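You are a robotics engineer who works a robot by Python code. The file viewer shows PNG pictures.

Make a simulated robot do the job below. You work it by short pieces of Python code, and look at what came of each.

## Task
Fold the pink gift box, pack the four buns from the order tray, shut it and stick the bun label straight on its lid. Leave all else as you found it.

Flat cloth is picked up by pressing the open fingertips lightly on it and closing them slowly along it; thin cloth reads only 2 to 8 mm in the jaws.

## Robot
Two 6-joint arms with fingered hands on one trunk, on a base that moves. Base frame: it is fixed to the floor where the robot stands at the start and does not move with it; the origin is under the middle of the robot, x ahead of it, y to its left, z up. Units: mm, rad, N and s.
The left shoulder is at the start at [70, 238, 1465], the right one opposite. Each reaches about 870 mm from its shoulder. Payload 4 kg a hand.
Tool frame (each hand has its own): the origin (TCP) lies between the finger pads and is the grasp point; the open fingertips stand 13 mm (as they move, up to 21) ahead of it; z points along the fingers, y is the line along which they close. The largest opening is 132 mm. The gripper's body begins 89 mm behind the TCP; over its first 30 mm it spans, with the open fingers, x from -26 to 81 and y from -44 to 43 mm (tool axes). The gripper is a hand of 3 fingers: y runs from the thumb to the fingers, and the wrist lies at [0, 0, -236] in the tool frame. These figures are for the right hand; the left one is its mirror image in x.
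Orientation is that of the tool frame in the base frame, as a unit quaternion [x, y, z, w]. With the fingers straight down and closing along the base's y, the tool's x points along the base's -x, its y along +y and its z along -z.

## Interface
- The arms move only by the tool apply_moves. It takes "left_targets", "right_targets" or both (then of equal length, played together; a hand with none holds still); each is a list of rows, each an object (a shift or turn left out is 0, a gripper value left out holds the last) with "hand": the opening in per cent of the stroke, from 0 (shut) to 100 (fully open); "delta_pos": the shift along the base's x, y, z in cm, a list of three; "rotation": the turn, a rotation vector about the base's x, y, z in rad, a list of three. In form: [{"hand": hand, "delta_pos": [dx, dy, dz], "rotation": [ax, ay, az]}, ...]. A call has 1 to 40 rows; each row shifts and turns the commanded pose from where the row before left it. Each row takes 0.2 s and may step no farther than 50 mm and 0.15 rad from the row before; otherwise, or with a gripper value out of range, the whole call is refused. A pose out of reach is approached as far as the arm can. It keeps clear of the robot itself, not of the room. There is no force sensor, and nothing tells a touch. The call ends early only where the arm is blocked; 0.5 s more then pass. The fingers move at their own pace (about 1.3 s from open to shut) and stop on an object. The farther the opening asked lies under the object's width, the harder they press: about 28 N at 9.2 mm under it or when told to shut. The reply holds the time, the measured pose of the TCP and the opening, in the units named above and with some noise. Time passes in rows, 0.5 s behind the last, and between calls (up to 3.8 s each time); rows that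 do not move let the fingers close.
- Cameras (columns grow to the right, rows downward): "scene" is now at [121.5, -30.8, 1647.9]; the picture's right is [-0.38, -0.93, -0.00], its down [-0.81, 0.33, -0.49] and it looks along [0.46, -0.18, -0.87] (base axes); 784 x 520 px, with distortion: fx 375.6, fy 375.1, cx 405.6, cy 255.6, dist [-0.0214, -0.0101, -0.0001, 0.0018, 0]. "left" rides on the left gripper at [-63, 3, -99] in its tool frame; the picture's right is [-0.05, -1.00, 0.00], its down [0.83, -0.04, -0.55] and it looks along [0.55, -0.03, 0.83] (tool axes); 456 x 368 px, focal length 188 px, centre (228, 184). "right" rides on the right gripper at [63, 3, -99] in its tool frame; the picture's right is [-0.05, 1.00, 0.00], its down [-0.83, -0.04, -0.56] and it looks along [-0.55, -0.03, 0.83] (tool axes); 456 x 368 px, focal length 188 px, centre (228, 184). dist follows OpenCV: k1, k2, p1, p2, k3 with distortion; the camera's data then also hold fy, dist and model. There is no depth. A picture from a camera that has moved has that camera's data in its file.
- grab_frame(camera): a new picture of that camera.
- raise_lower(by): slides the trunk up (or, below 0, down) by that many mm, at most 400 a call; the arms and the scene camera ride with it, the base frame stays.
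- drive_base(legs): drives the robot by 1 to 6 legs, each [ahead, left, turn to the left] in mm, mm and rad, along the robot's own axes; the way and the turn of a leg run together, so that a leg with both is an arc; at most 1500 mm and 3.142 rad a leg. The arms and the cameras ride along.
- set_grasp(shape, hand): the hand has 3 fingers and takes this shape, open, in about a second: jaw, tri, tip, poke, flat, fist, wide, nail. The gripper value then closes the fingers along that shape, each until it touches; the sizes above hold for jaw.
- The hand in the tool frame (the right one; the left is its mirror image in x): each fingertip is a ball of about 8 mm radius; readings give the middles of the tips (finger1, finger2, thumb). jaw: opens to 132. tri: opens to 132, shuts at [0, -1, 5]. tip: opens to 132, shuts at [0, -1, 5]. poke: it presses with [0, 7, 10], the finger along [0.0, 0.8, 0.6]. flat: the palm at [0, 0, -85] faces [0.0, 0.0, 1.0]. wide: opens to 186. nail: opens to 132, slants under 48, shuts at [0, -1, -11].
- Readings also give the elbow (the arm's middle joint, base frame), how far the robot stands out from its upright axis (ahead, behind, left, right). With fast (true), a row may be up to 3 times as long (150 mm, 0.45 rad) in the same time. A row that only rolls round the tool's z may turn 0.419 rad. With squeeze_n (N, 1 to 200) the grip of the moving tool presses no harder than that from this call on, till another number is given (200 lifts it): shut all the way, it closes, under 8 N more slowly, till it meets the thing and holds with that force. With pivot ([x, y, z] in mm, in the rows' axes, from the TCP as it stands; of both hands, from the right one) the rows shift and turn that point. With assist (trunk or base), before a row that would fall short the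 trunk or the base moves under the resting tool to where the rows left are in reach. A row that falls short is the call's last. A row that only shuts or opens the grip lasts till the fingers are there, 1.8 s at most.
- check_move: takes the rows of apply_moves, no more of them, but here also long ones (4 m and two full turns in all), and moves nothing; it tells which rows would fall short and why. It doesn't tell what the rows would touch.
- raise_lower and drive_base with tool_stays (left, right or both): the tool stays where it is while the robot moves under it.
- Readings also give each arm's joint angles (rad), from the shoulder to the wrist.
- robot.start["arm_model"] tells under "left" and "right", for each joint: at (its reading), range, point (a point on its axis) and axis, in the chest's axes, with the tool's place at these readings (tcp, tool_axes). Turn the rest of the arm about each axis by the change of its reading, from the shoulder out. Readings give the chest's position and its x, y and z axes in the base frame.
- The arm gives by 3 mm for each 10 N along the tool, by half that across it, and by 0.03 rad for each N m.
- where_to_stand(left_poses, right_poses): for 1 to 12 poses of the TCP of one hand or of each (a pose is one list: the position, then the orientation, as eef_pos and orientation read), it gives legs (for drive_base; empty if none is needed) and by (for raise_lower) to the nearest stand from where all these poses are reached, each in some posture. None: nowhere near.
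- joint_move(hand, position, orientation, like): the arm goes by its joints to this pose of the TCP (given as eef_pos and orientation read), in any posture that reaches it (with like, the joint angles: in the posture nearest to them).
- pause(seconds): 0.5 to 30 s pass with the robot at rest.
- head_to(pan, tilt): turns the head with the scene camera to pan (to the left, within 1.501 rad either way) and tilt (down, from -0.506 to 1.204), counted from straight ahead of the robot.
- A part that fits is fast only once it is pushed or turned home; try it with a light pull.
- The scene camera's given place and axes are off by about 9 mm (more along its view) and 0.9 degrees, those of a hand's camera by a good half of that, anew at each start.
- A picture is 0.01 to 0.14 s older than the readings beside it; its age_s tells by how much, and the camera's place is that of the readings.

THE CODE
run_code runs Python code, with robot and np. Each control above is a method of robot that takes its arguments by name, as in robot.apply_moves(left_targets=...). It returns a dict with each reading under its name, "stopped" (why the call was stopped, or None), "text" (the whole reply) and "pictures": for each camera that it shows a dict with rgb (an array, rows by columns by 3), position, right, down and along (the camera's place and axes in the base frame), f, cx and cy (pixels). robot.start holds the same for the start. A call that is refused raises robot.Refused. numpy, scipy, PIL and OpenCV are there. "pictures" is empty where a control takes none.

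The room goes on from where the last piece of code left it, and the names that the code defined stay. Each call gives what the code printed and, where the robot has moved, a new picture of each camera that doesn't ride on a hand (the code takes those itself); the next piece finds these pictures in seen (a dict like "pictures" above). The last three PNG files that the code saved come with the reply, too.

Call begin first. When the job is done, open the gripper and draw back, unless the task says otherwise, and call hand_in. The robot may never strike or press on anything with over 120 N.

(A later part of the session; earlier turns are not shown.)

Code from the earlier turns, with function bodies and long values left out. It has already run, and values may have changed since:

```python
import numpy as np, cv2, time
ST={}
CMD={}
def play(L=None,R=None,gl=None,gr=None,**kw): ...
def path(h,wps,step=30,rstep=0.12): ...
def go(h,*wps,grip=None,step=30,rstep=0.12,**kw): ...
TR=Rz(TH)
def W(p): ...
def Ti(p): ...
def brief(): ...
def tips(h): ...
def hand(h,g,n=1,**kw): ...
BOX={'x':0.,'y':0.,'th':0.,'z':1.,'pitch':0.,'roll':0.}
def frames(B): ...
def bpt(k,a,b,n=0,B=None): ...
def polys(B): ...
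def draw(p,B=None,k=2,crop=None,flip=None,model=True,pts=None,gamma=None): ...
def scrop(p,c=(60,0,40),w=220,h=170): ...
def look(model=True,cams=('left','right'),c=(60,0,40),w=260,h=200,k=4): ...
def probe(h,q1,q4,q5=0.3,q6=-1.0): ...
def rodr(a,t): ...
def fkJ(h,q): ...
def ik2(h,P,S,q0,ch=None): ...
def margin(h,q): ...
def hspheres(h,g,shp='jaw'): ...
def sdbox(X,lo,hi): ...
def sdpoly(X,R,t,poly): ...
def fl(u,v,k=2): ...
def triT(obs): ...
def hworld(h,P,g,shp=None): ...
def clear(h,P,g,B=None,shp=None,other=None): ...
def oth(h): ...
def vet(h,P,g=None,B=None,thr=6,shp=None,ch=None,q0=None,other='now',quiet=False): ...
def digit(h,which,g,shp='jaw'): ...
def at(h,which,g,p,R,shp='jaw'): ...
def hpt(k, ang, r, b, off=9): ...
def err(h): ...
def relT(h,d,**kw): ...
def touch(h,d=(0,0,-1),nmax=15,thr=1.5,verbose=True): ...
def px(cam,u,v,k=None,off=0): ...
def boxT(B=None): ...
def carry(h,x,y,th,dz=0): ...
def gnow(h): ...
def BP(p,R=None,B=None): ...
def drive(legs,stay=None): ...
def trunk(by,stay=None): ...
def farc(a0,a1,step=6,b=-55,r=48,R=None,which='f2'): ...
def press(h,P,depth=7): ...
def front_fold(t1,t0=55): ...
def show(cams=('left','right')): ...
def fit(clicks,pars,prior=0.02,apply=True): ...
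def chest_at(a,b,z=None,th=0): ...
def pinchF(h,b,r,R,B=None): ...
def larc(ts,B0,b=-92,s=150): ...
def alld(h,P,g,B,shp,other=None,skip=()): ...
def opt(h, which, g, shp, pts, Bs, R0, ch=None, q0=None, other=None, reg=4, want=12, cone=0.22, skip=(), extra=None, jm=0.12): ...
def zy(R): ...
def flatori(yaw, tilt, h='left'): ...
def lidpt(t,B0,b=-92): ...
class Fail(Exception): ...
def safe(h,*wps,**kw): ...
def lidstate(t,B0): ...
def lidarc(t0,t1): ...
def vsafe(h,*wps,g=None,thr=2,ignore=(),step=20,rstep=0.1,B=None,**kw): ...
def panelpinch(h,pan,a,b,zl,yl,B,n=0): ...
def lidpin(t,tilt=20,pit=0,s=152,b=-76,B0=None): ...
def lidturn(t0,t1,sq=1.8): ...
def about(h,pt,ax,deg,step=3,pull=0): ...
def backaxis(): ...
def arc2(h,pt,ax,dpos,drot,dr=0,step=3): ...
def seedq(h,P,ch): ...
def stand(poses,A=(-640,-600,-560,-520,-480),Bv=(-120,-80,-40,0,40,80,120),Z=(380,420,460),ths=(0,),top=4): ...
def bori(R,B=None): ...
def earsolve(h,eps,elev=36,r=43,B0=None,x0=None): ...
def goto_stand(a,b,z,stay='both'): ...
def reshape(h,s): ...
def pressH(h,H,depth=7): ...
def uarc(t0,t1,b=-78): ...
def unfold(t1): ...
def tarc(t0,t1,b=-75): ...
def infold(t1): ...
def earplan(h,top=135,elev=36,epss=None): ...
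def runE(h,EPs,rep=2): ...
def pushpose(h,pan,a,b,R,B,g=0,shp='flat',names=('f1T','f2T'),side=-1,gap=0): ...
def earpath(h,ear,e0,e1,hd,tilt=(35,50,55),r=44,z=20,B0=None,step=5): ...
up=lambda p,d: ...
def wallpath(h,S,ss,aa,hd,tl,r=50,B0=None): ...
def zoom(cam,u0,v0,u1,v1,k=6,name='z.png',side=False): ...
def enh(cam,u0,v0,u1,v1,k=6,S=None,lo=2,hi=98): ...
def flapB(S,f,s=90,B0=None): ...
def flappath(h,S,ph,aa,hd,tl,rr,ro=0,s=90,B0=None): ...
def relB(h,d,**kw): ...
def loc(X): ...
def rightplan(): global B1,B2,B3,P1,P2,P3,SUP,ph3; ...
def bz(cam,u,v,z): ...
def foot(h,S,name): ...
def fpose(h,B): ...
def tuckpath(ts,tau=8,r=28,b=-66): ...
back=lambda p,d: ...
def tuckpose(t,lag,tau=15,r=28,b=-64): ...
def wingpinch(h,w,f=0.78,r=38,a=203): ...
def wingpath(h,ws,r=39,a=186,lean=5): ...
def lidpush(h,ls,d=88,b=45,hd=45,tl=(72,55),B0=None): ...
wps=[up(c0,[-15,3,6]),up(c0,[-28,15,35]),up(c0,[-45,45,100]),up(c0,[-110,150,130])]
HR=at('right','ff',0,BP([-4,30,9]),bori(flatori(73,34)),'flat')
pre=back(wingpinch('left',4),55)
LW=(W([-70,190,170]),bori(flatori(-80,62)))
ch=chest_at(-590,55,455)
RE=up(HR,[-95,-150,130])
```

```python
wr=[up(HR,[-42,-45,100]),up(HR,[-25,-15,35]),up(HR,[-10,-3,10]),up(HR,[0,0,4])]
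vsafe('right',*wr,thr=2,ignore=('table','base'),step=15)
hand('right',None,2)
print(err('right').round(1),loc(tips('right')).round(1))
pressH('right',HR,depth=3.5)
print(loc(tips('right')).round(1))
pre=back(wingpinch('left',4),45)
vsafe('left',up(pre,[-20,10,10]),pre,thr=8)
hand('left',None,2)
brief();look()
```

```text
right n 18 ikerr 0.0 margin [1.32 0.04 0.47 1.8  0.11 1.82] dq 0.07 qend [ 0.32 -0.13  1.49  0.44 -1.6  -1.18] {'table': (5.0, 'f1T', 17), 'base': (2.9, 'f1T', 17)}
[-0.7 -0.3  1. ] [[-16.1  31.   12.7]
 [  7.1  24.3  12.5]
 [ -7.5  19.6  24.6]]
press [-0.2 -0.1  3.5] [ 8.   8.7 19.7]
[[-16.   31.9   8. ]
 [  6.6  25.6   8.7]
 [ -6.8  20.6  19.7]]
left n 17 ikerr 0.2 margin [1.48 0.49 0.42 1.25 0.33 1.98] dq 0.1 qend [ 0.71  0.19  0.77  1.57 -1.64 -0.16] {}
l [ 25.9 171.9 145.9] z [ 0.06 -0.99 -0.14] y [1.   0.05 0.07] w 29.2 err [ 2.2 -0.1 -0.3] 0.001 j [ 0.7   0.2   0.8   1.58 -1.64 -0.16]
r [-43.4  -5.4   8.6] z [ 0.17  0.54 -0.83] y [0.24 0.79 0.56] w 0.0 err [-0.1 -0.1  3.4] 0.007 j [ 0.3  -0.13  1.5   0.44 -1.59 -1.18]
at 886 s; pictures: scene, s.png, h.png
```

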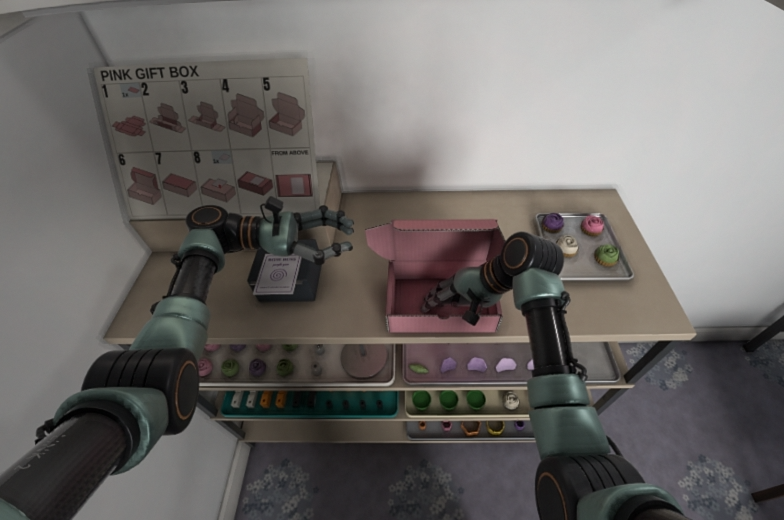

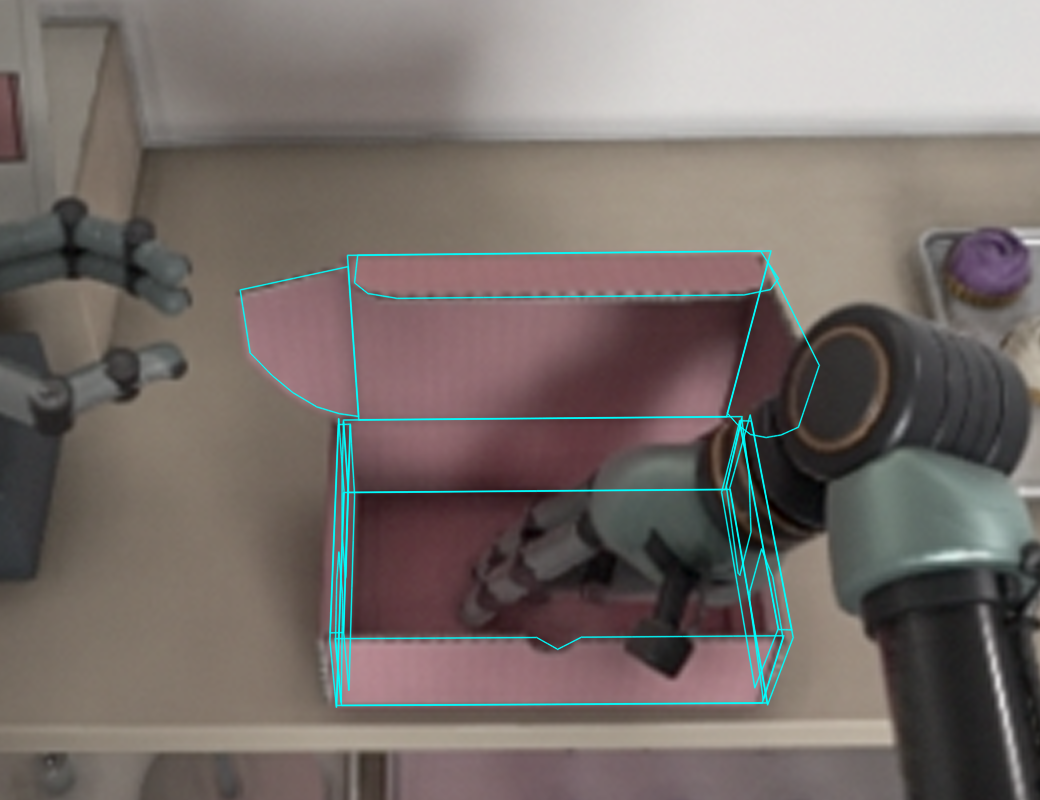

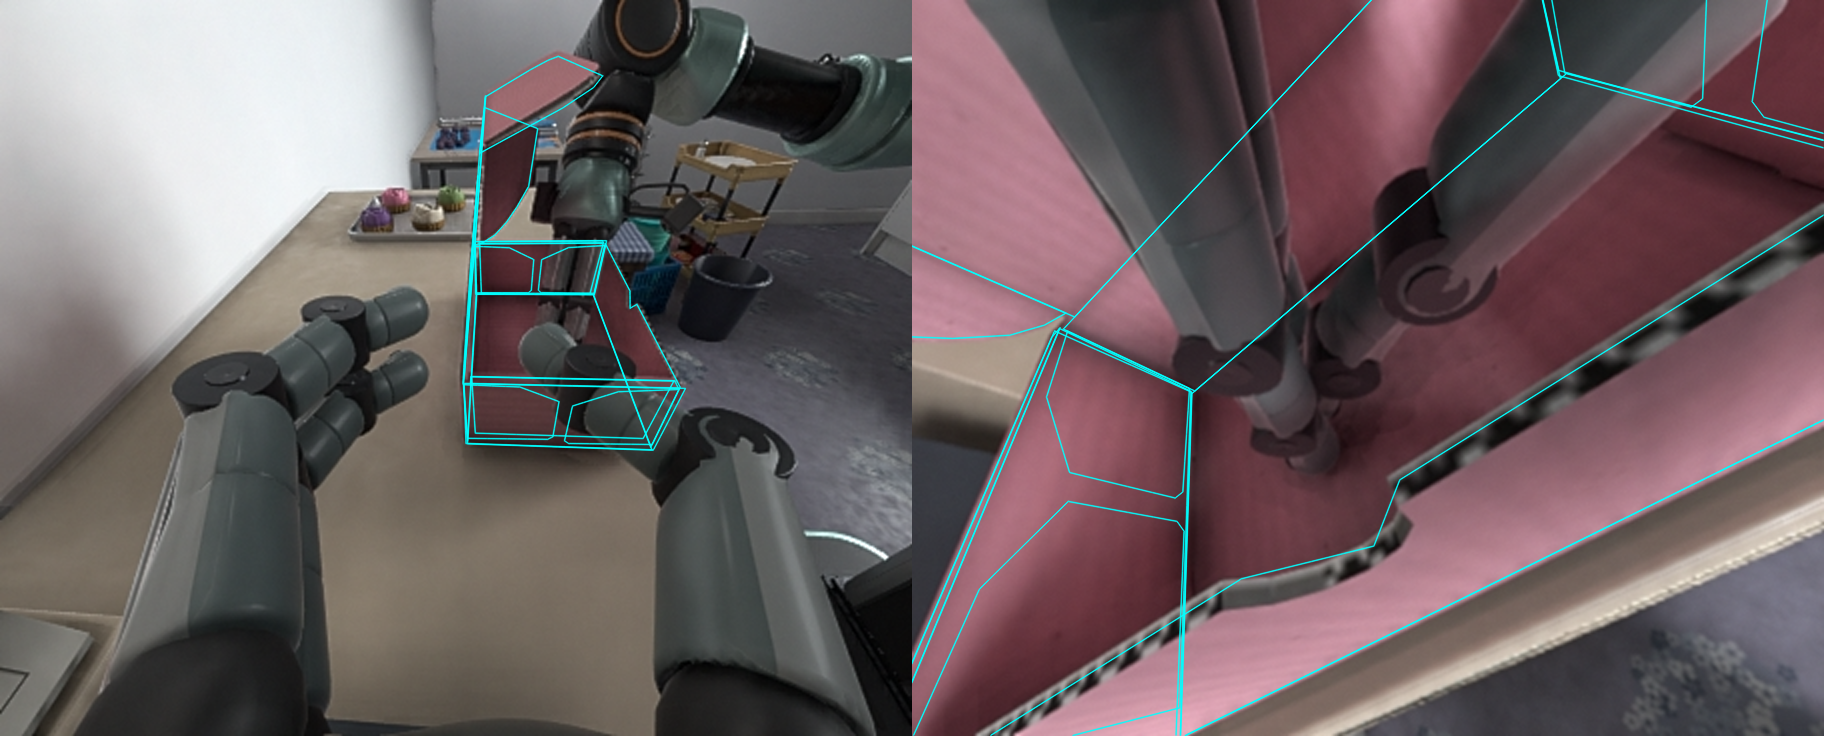

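```python
go('left',wingpinch('left',1),step=10);hand('left',None,1)
hand('left',0,1,squeeze_n=14);hand('left',None,2)
print(ST['left_grip_width'],err('left').round(1),ST['left_fingertips'])
for seg_ in (np.arange(4,33,4),np.arange(36,65,4)):
    play(L=[wingpinch('left',w) for w in seg_]);hand('left',None,1)
    print(seg_[-1],ST['left_grip_width'],err('left').round(1),ST['left_fingertips'],err('right').round(1))
    if np.linalg.norm(err('left'))>6: break
BOX['wL']=float(seg_[-1])
look()
```

```text
0.5 [ 1.5 -1.1  0.8] [[-12.0, 5.9, 4.9], [11.8, 6.2, 5.7], [0.3, -9.7, 4.8]]
32 0.4 [ 1.4  2.2 -0.7] [[-12.2, 4.7, 4.3], [11.9, 6.4, 5.2], [-0.2, -8.8, 2.8]] [-0.4 -0.2  3.5]
64 0.0 [ 1.8  2.4 -0.2] [[-11.9, 6.3, 5.2], [11.5, 6.2, 5.0], [-0.2, -8.8, 2.8]] [ 0.8 -0.8  3.8]
at 896 s; pictures: scene, s.png, h.png
```

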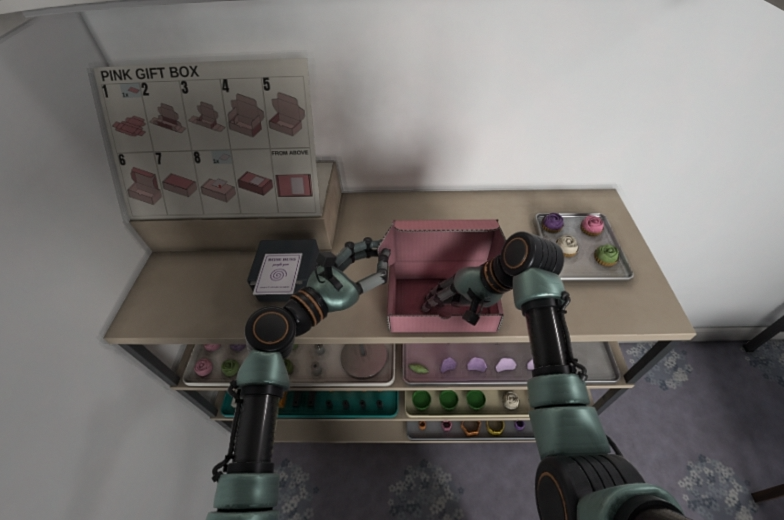

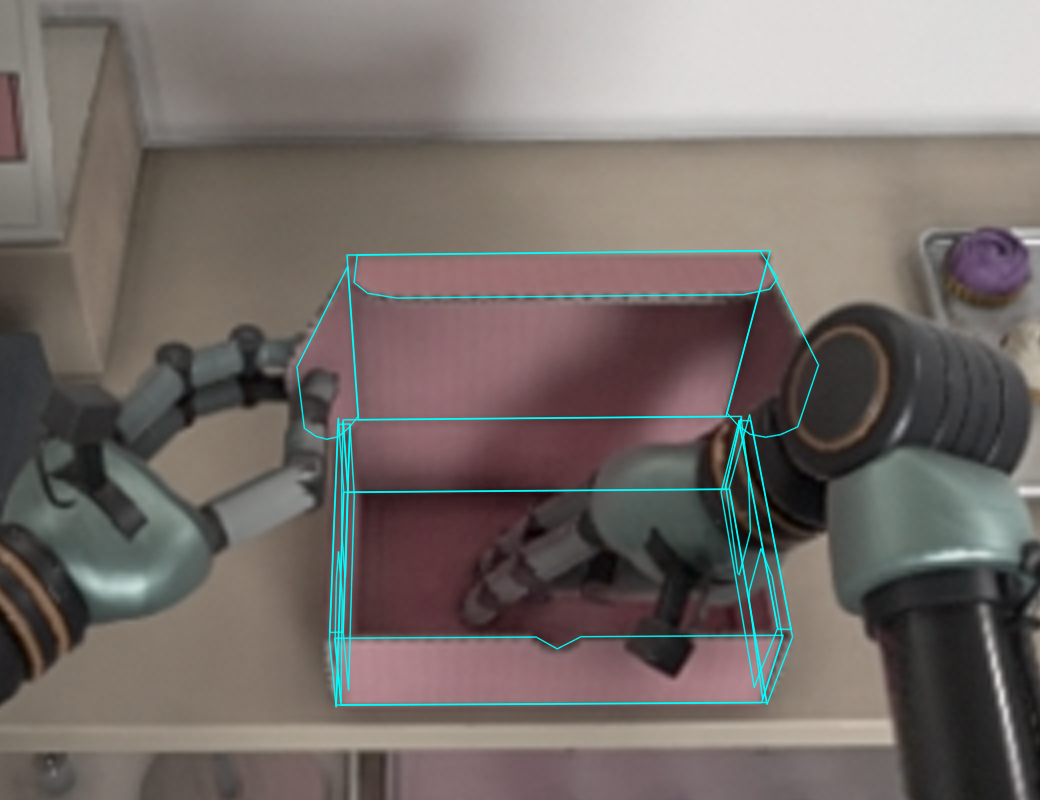

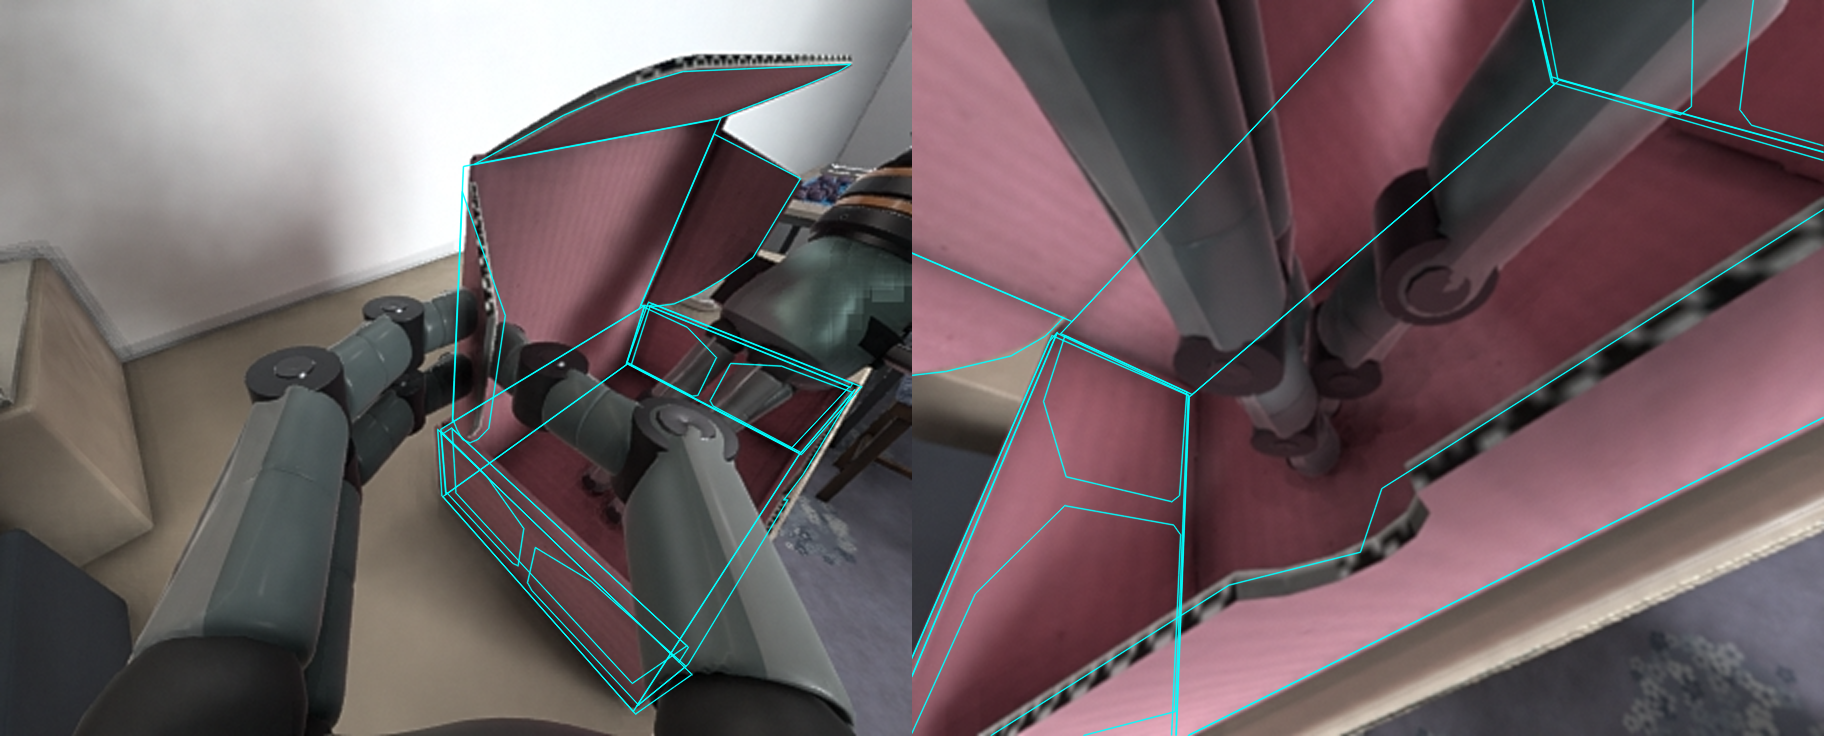

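```python
play(L=[wingpinch('left',w) for w in (58,52,46,40,34,28)]);hand('left',None,1)
hand('left',22,1,squeeze_n=200);hand('left',None,1)
BOX['wL']=25
safe('left',back(CMD['left'],50),step=15)
look()
```

```text
at 901 s; pictures: scene, s.png, h.png
```

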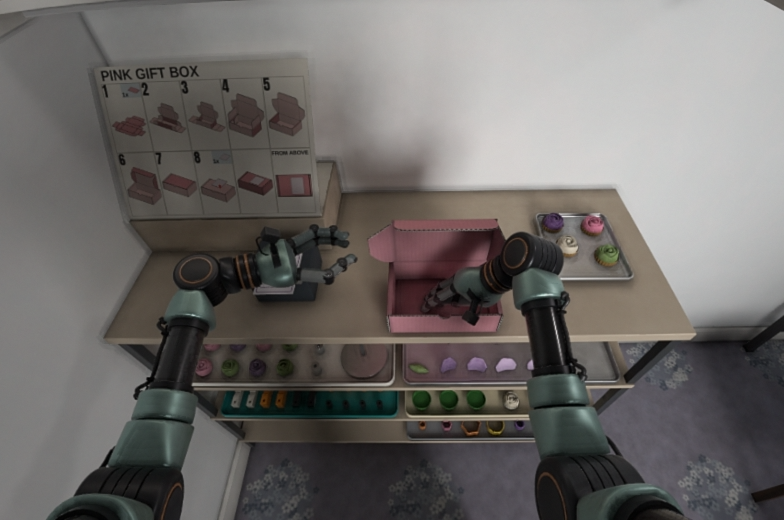

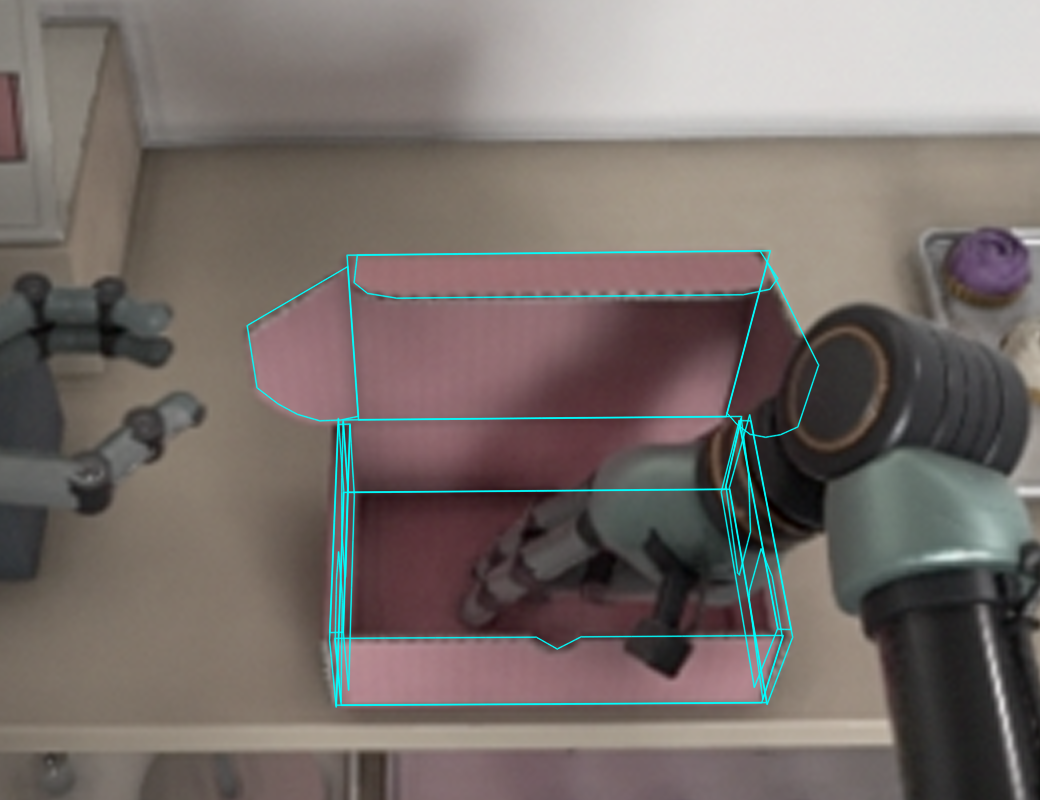

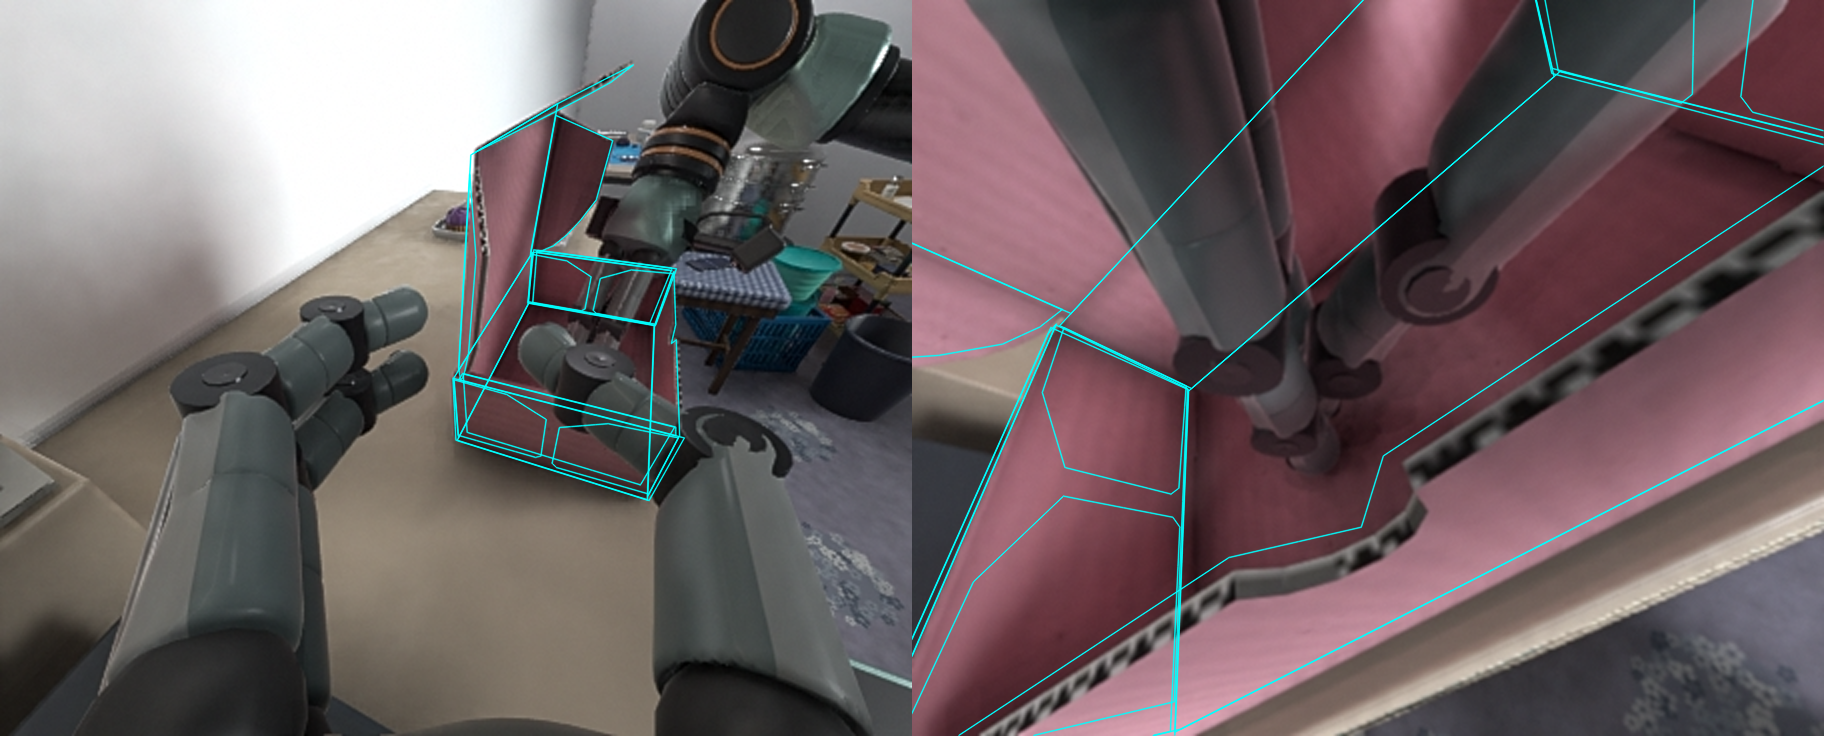

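```python
BOX['wL']=27
P,Bs=wingpath('left',np.arange(8,101,4))
S0=up(P[0],[12,55,30])
mid=up(CMD['left'],[0,10,40])
vsafe('left',mid,thr=10)
reshape('left','flat')
print(ST['left_fingertips'])
vet('left',path('left',[S0,up(P[0],[6,10,5]),P[0]],15,0.1),0,thr=25)
vet('left',P,0,B=Bs,thr=25)
```

```text
left n 3 ikerr 0.2 margin [1.43 0.43 1.   1.23 0.76 2.77] dq 0.04 qend [ 0.29  0.28  1.52  1.63 -1.25  0.23] {}
[[-11.4, 24.7, 16.4], [12.2, 25.2, 15.9], [-0.2, 21.4, 1.1]]
left n 22 ikerr 0.2 margin [1.48 0.44 0.29 1.22 0.32 1.36] dq 0.11 qend [ 0.8   0.11  0.75  1.16 -1.61 -1.6 ] {'wL': (12.6, 'f1T', 21)}
left n 24 ikerr 0.1 margin [1.65 0.29 0.4  1.67 0.38 1.4 ] dq 0.04 qend [ 0.49  0.06  1.27  1.13 -1.59 -1.36] {'wL': (-0.0, 'f1T', 9), 'lid': (19.5, 'f2T', 22)}
at 905 s; pictures: scene
```

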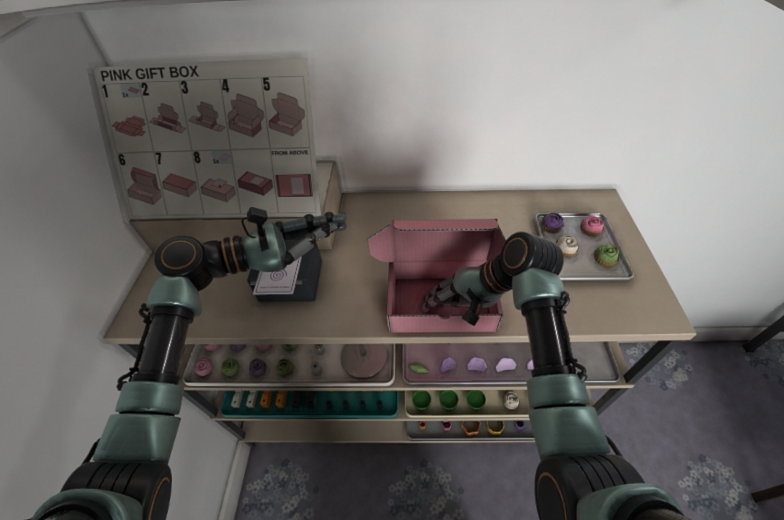

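```python
safe('left',S0,up(P[0],[6,10,5]),P[0],step=20)
ws=np.arange(8,101,4)
for a_,b_ in((0,9),(9,17)):
    play(L=P[a_:b_]);hand('left',None,1)
    print(ws[b_-1],err('left').round(1),ST['left_fingertips'],err('right').round(1),loc(tips('right')).round(1)[0])
    if np.linalg.norm(err('left'))>6: break
BOX['wL']=float(ws[b_-1])
look()
```

```text
40 [ 2.8 -0.2  0.2] [[-11.4, 24.7, 16.4], [11.7, 26.0, 15.5], [0.1, 23.2, 1.5]] [-0.3  0.8  3.7] [-16.   33.4   8.7]
72 [ 1.6 -0.4  1.4] [[-11.4, 24.7, 16.4], [11.7, 26.0, 15.5], [0.1, 23.2, 1.5]] [-0.   0.1  3.4] [-15.8  32.6   8.4]
at 914 s; pictures: scene, s.png, h.png
```

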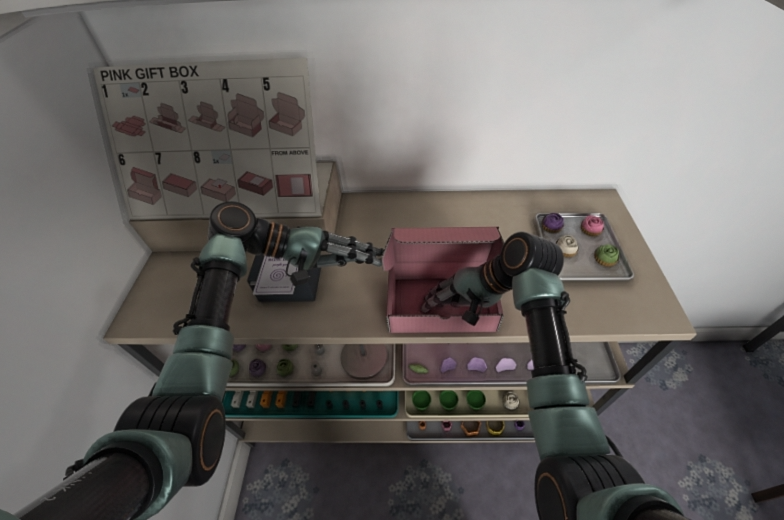

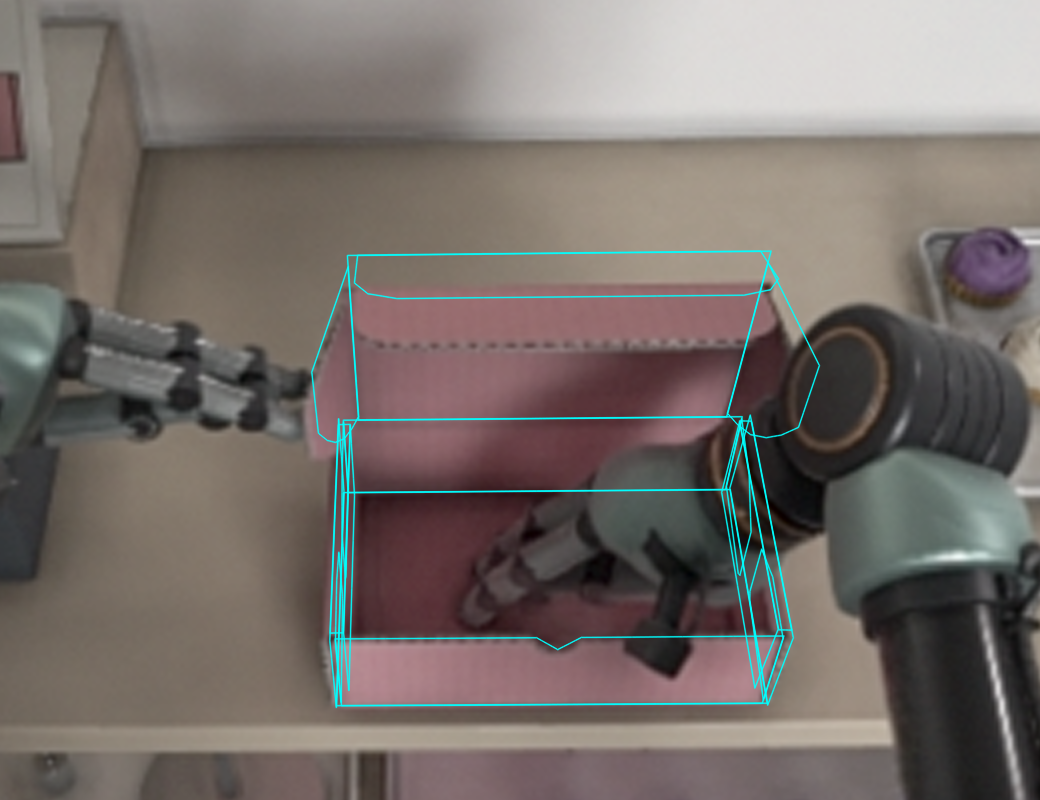

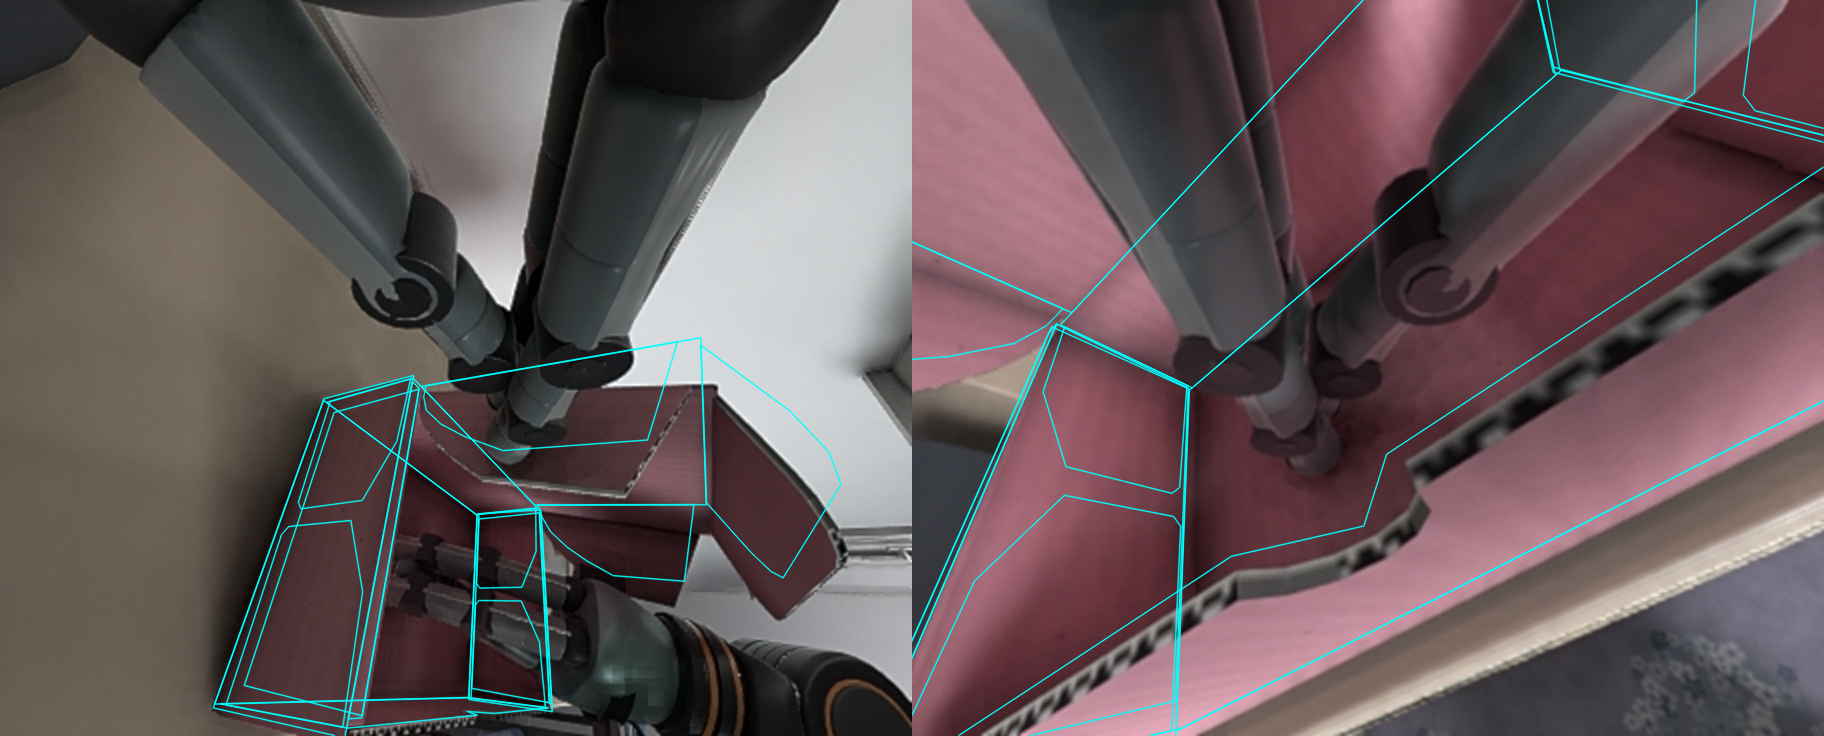

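```python
play(L=P[17:]);hand('left',None,2)
print(err('left').round(1),ST['left_fingertips'],err('right').round(1),loc(tips('right')).round(1)[0])
BOX['wL']=98;BOX['lid']=10
look()
```

```text
[4.1 3.6 0.4] [[-11.4, 24.7, 16.4], [12.1, 25.3, 15.6], [0.1, 23.2, 1.5]] [ 0.  -0.3  3.5] [-15.8  32.2   8.4]
at 917 s; pictures: scene, s.png, h.png
```

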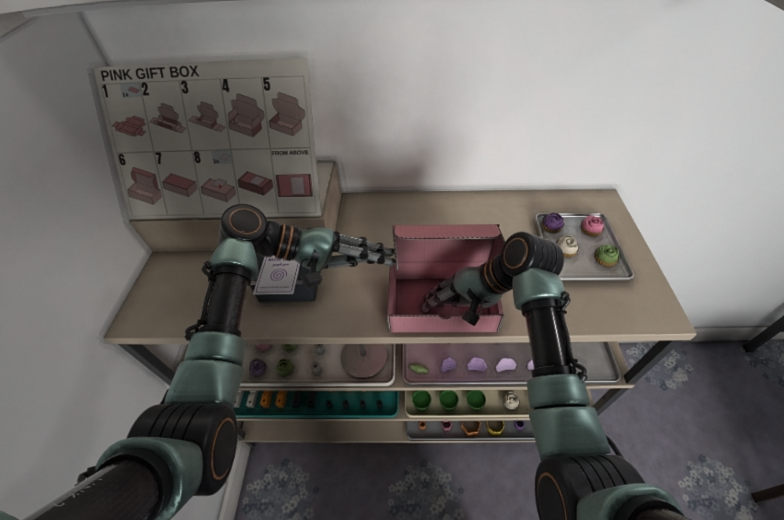

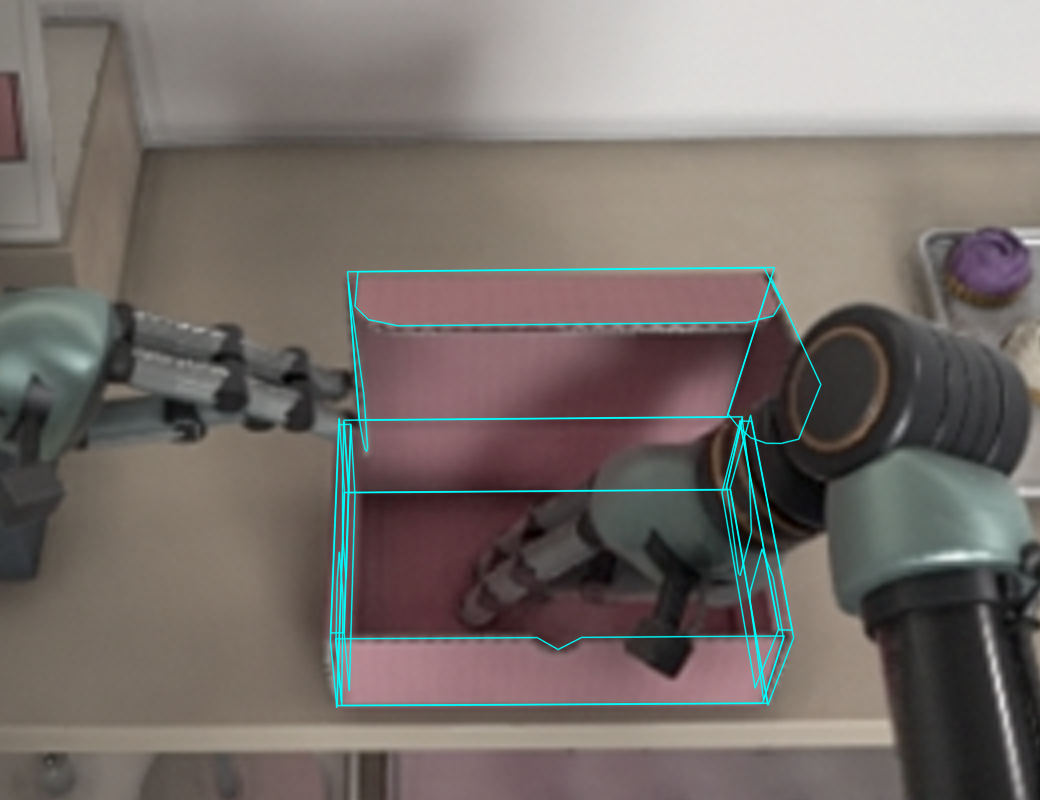

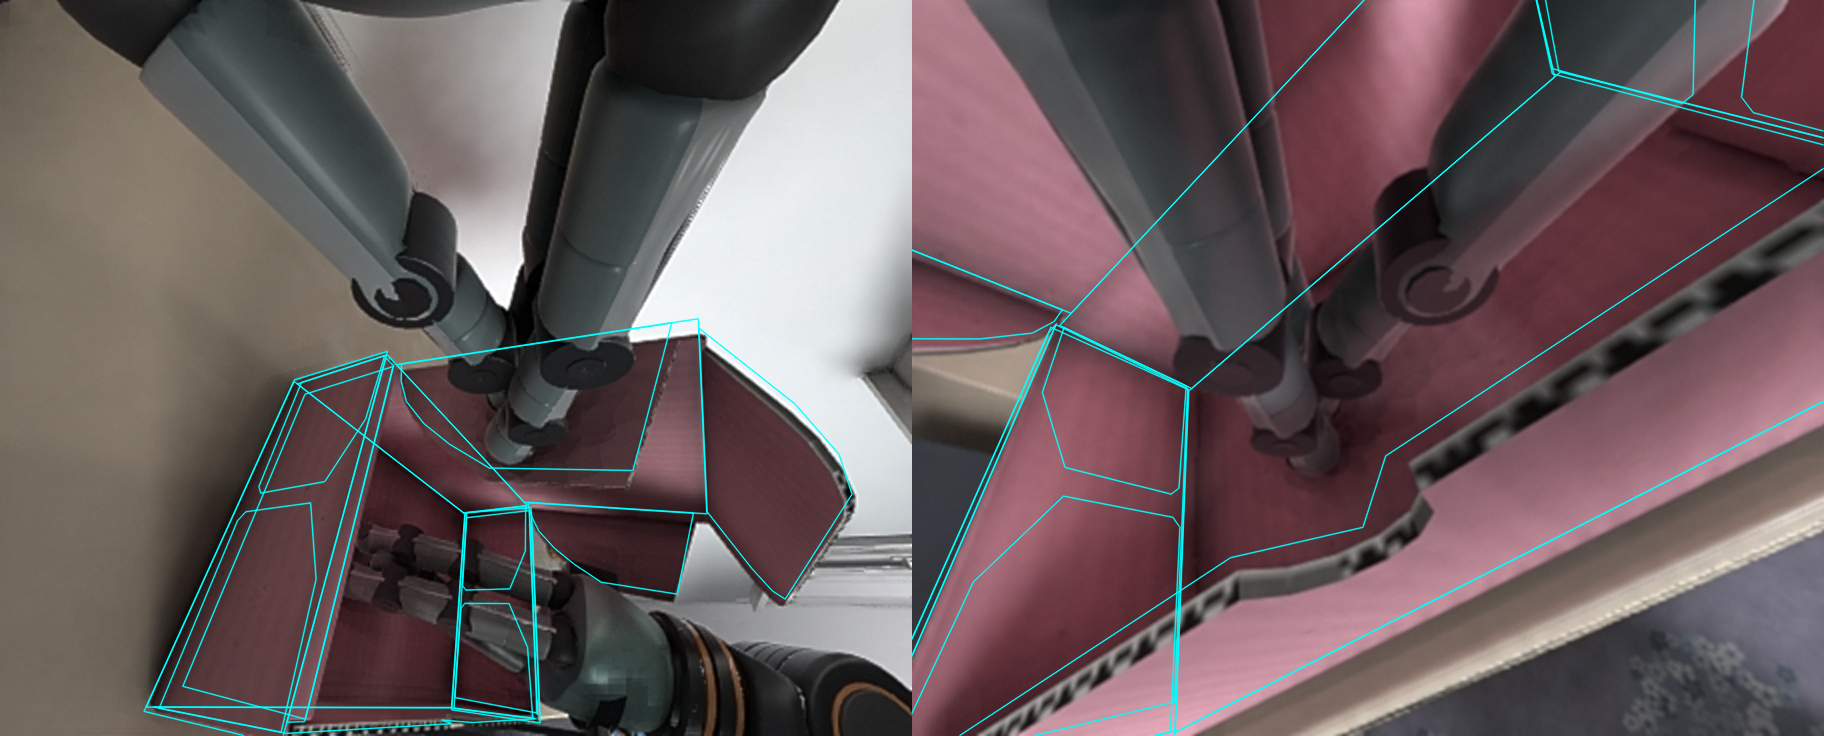

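```python
relB('left',[0,-5,0],step=2.5);hand('left',None,2)
print(err('left').round(1),err('right').round(1),loc(tips('right')).round(1)[0])
relB('left',[0,30,0],step=6);relB('left',[0,25,5],step=15)
BOX['wL']=66;BOX['lid']=8
look()
```

```text
[3.6 1.9 2.2] [ 1.2 -1.   5.5] [-14.5  31.5  10.4]
at 921 s; pictures: scene, s.png, h.png
```

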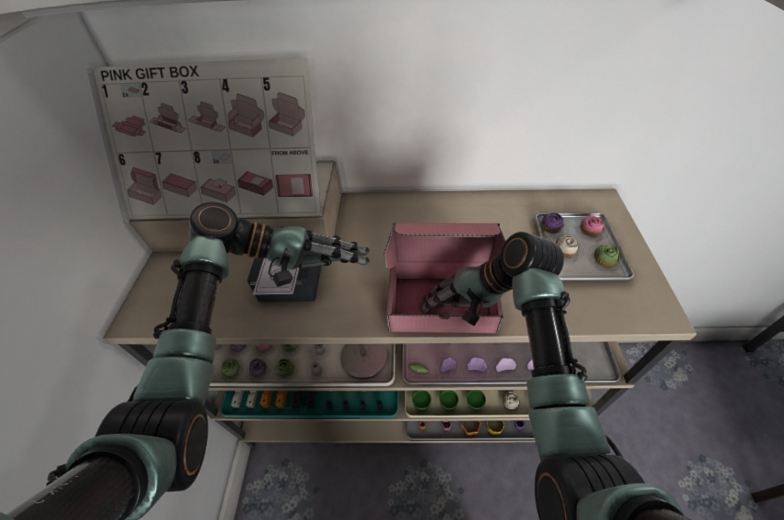

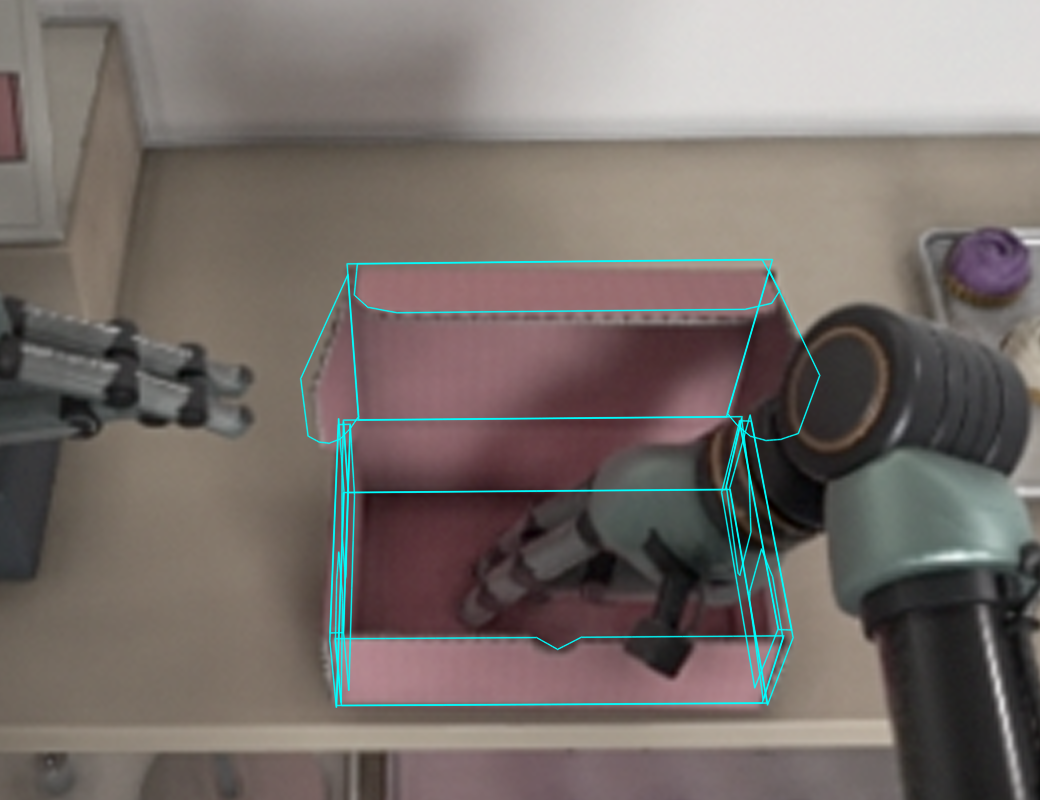

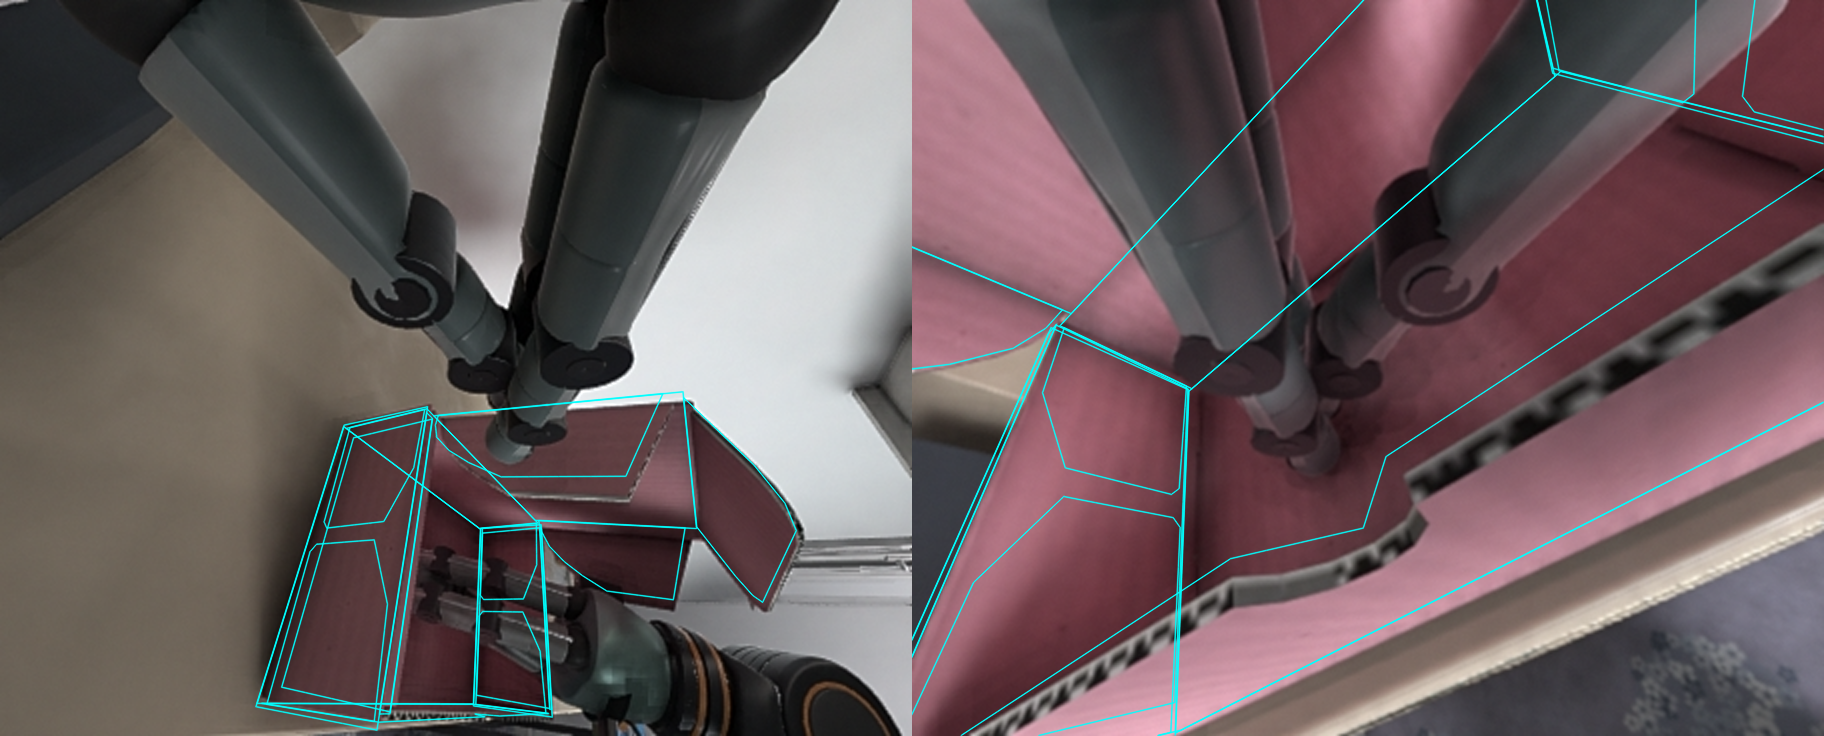

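```python
fit([('scene','lid',246.5,92.5,349,265),('scene','lid',246.5,-92.5,773,270),('scene','base',-64,102.7,337,703),('scene','base',-64,-102.7,767,708),('scene','F',-123,100.3,334,636),('scene','F',-123,-100.3,785,641),('scene','wL',224,142,315,383),
 ('left','wL',224,142,628,499),('left','lid',246.5,92.5,690,402),('left','lid',246.5,-92.5,697,538),('left','wR',224,-142,677,606)],['x','y','th','lid','wL','wR'])
def edgepush(l,ov=14):
    B=dict(BOX,lid=l);Rl=frames(B)['lid'][0];R=bori(flatori(-84,66))
    p=bpt('wL',205,142,0,B)+Rl[:,2]*9.5+(TR.inv()*R).apply([0,0,ov])
    return at('left','f2',0,p,R,'flat'),dict(BOX,lid=min(l,BOX['lid']))
ls=np.arange(BOX['lid']+7,-27,-3);PB=[edgepush(l) for l in ls];P=[p for p,b in PB];Bs=[b for p,b in PB]
vet('left',P,0,B=Bs,thr=25)
wp=[up(P[0],[-4,45,10]),P[0]]
vet('left',path('left',wp,10,0.1),0,thr=25)
```

```text
{'x': -33.0, 'y': -8.3, 'th': -0.9, 'lid': 9.2, 'wL': 73.8, 'wR': 61.8} res [1.2 1.1 0.9 0.4 1.  0.3 1.6 0.7 2.9 0.8 1.9]
left n 15 ikerr 0.1 margin [1.5  0.26 0.82 1.65 0.41 1.63] dq 0.03 qend [ 0.58  0.06  1.17  1.19 -1.59 -1.38] {'wL': (-0.2, 'f2D', 3)}
left n 10 ikerr 0.1 margin [1.5  0.26 0.94 1.53 0.39 1.62] dq 0.04 qend [ 0.35  0.07  1.42  1.21 -1.59 -1.36] {'wL': (9.3, 'f2D', 9)}
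at 921 s; pictures: none, as the robot has not moved
```

```python
safe('left',*wp,step=12)
play(L=P[1:]);hand('left',None,2)
print(err('left').round(1),ST['left_fingertips'],err('right').round(1),loc(tips('right')).round(1)[0])
BOX['lid']=float(ls[-1])
look()
```

```text
[2.9 0.8 0.5] [[-11.4, 24.7, 16.4], [12.2, 25.3, 16.8], [0.5, 24.0, 0.8]] [ 0.7 -1.   5. ] [-13.3  32.2  10. ]
at 928 s; pictures: scene, s.png, h.png
```

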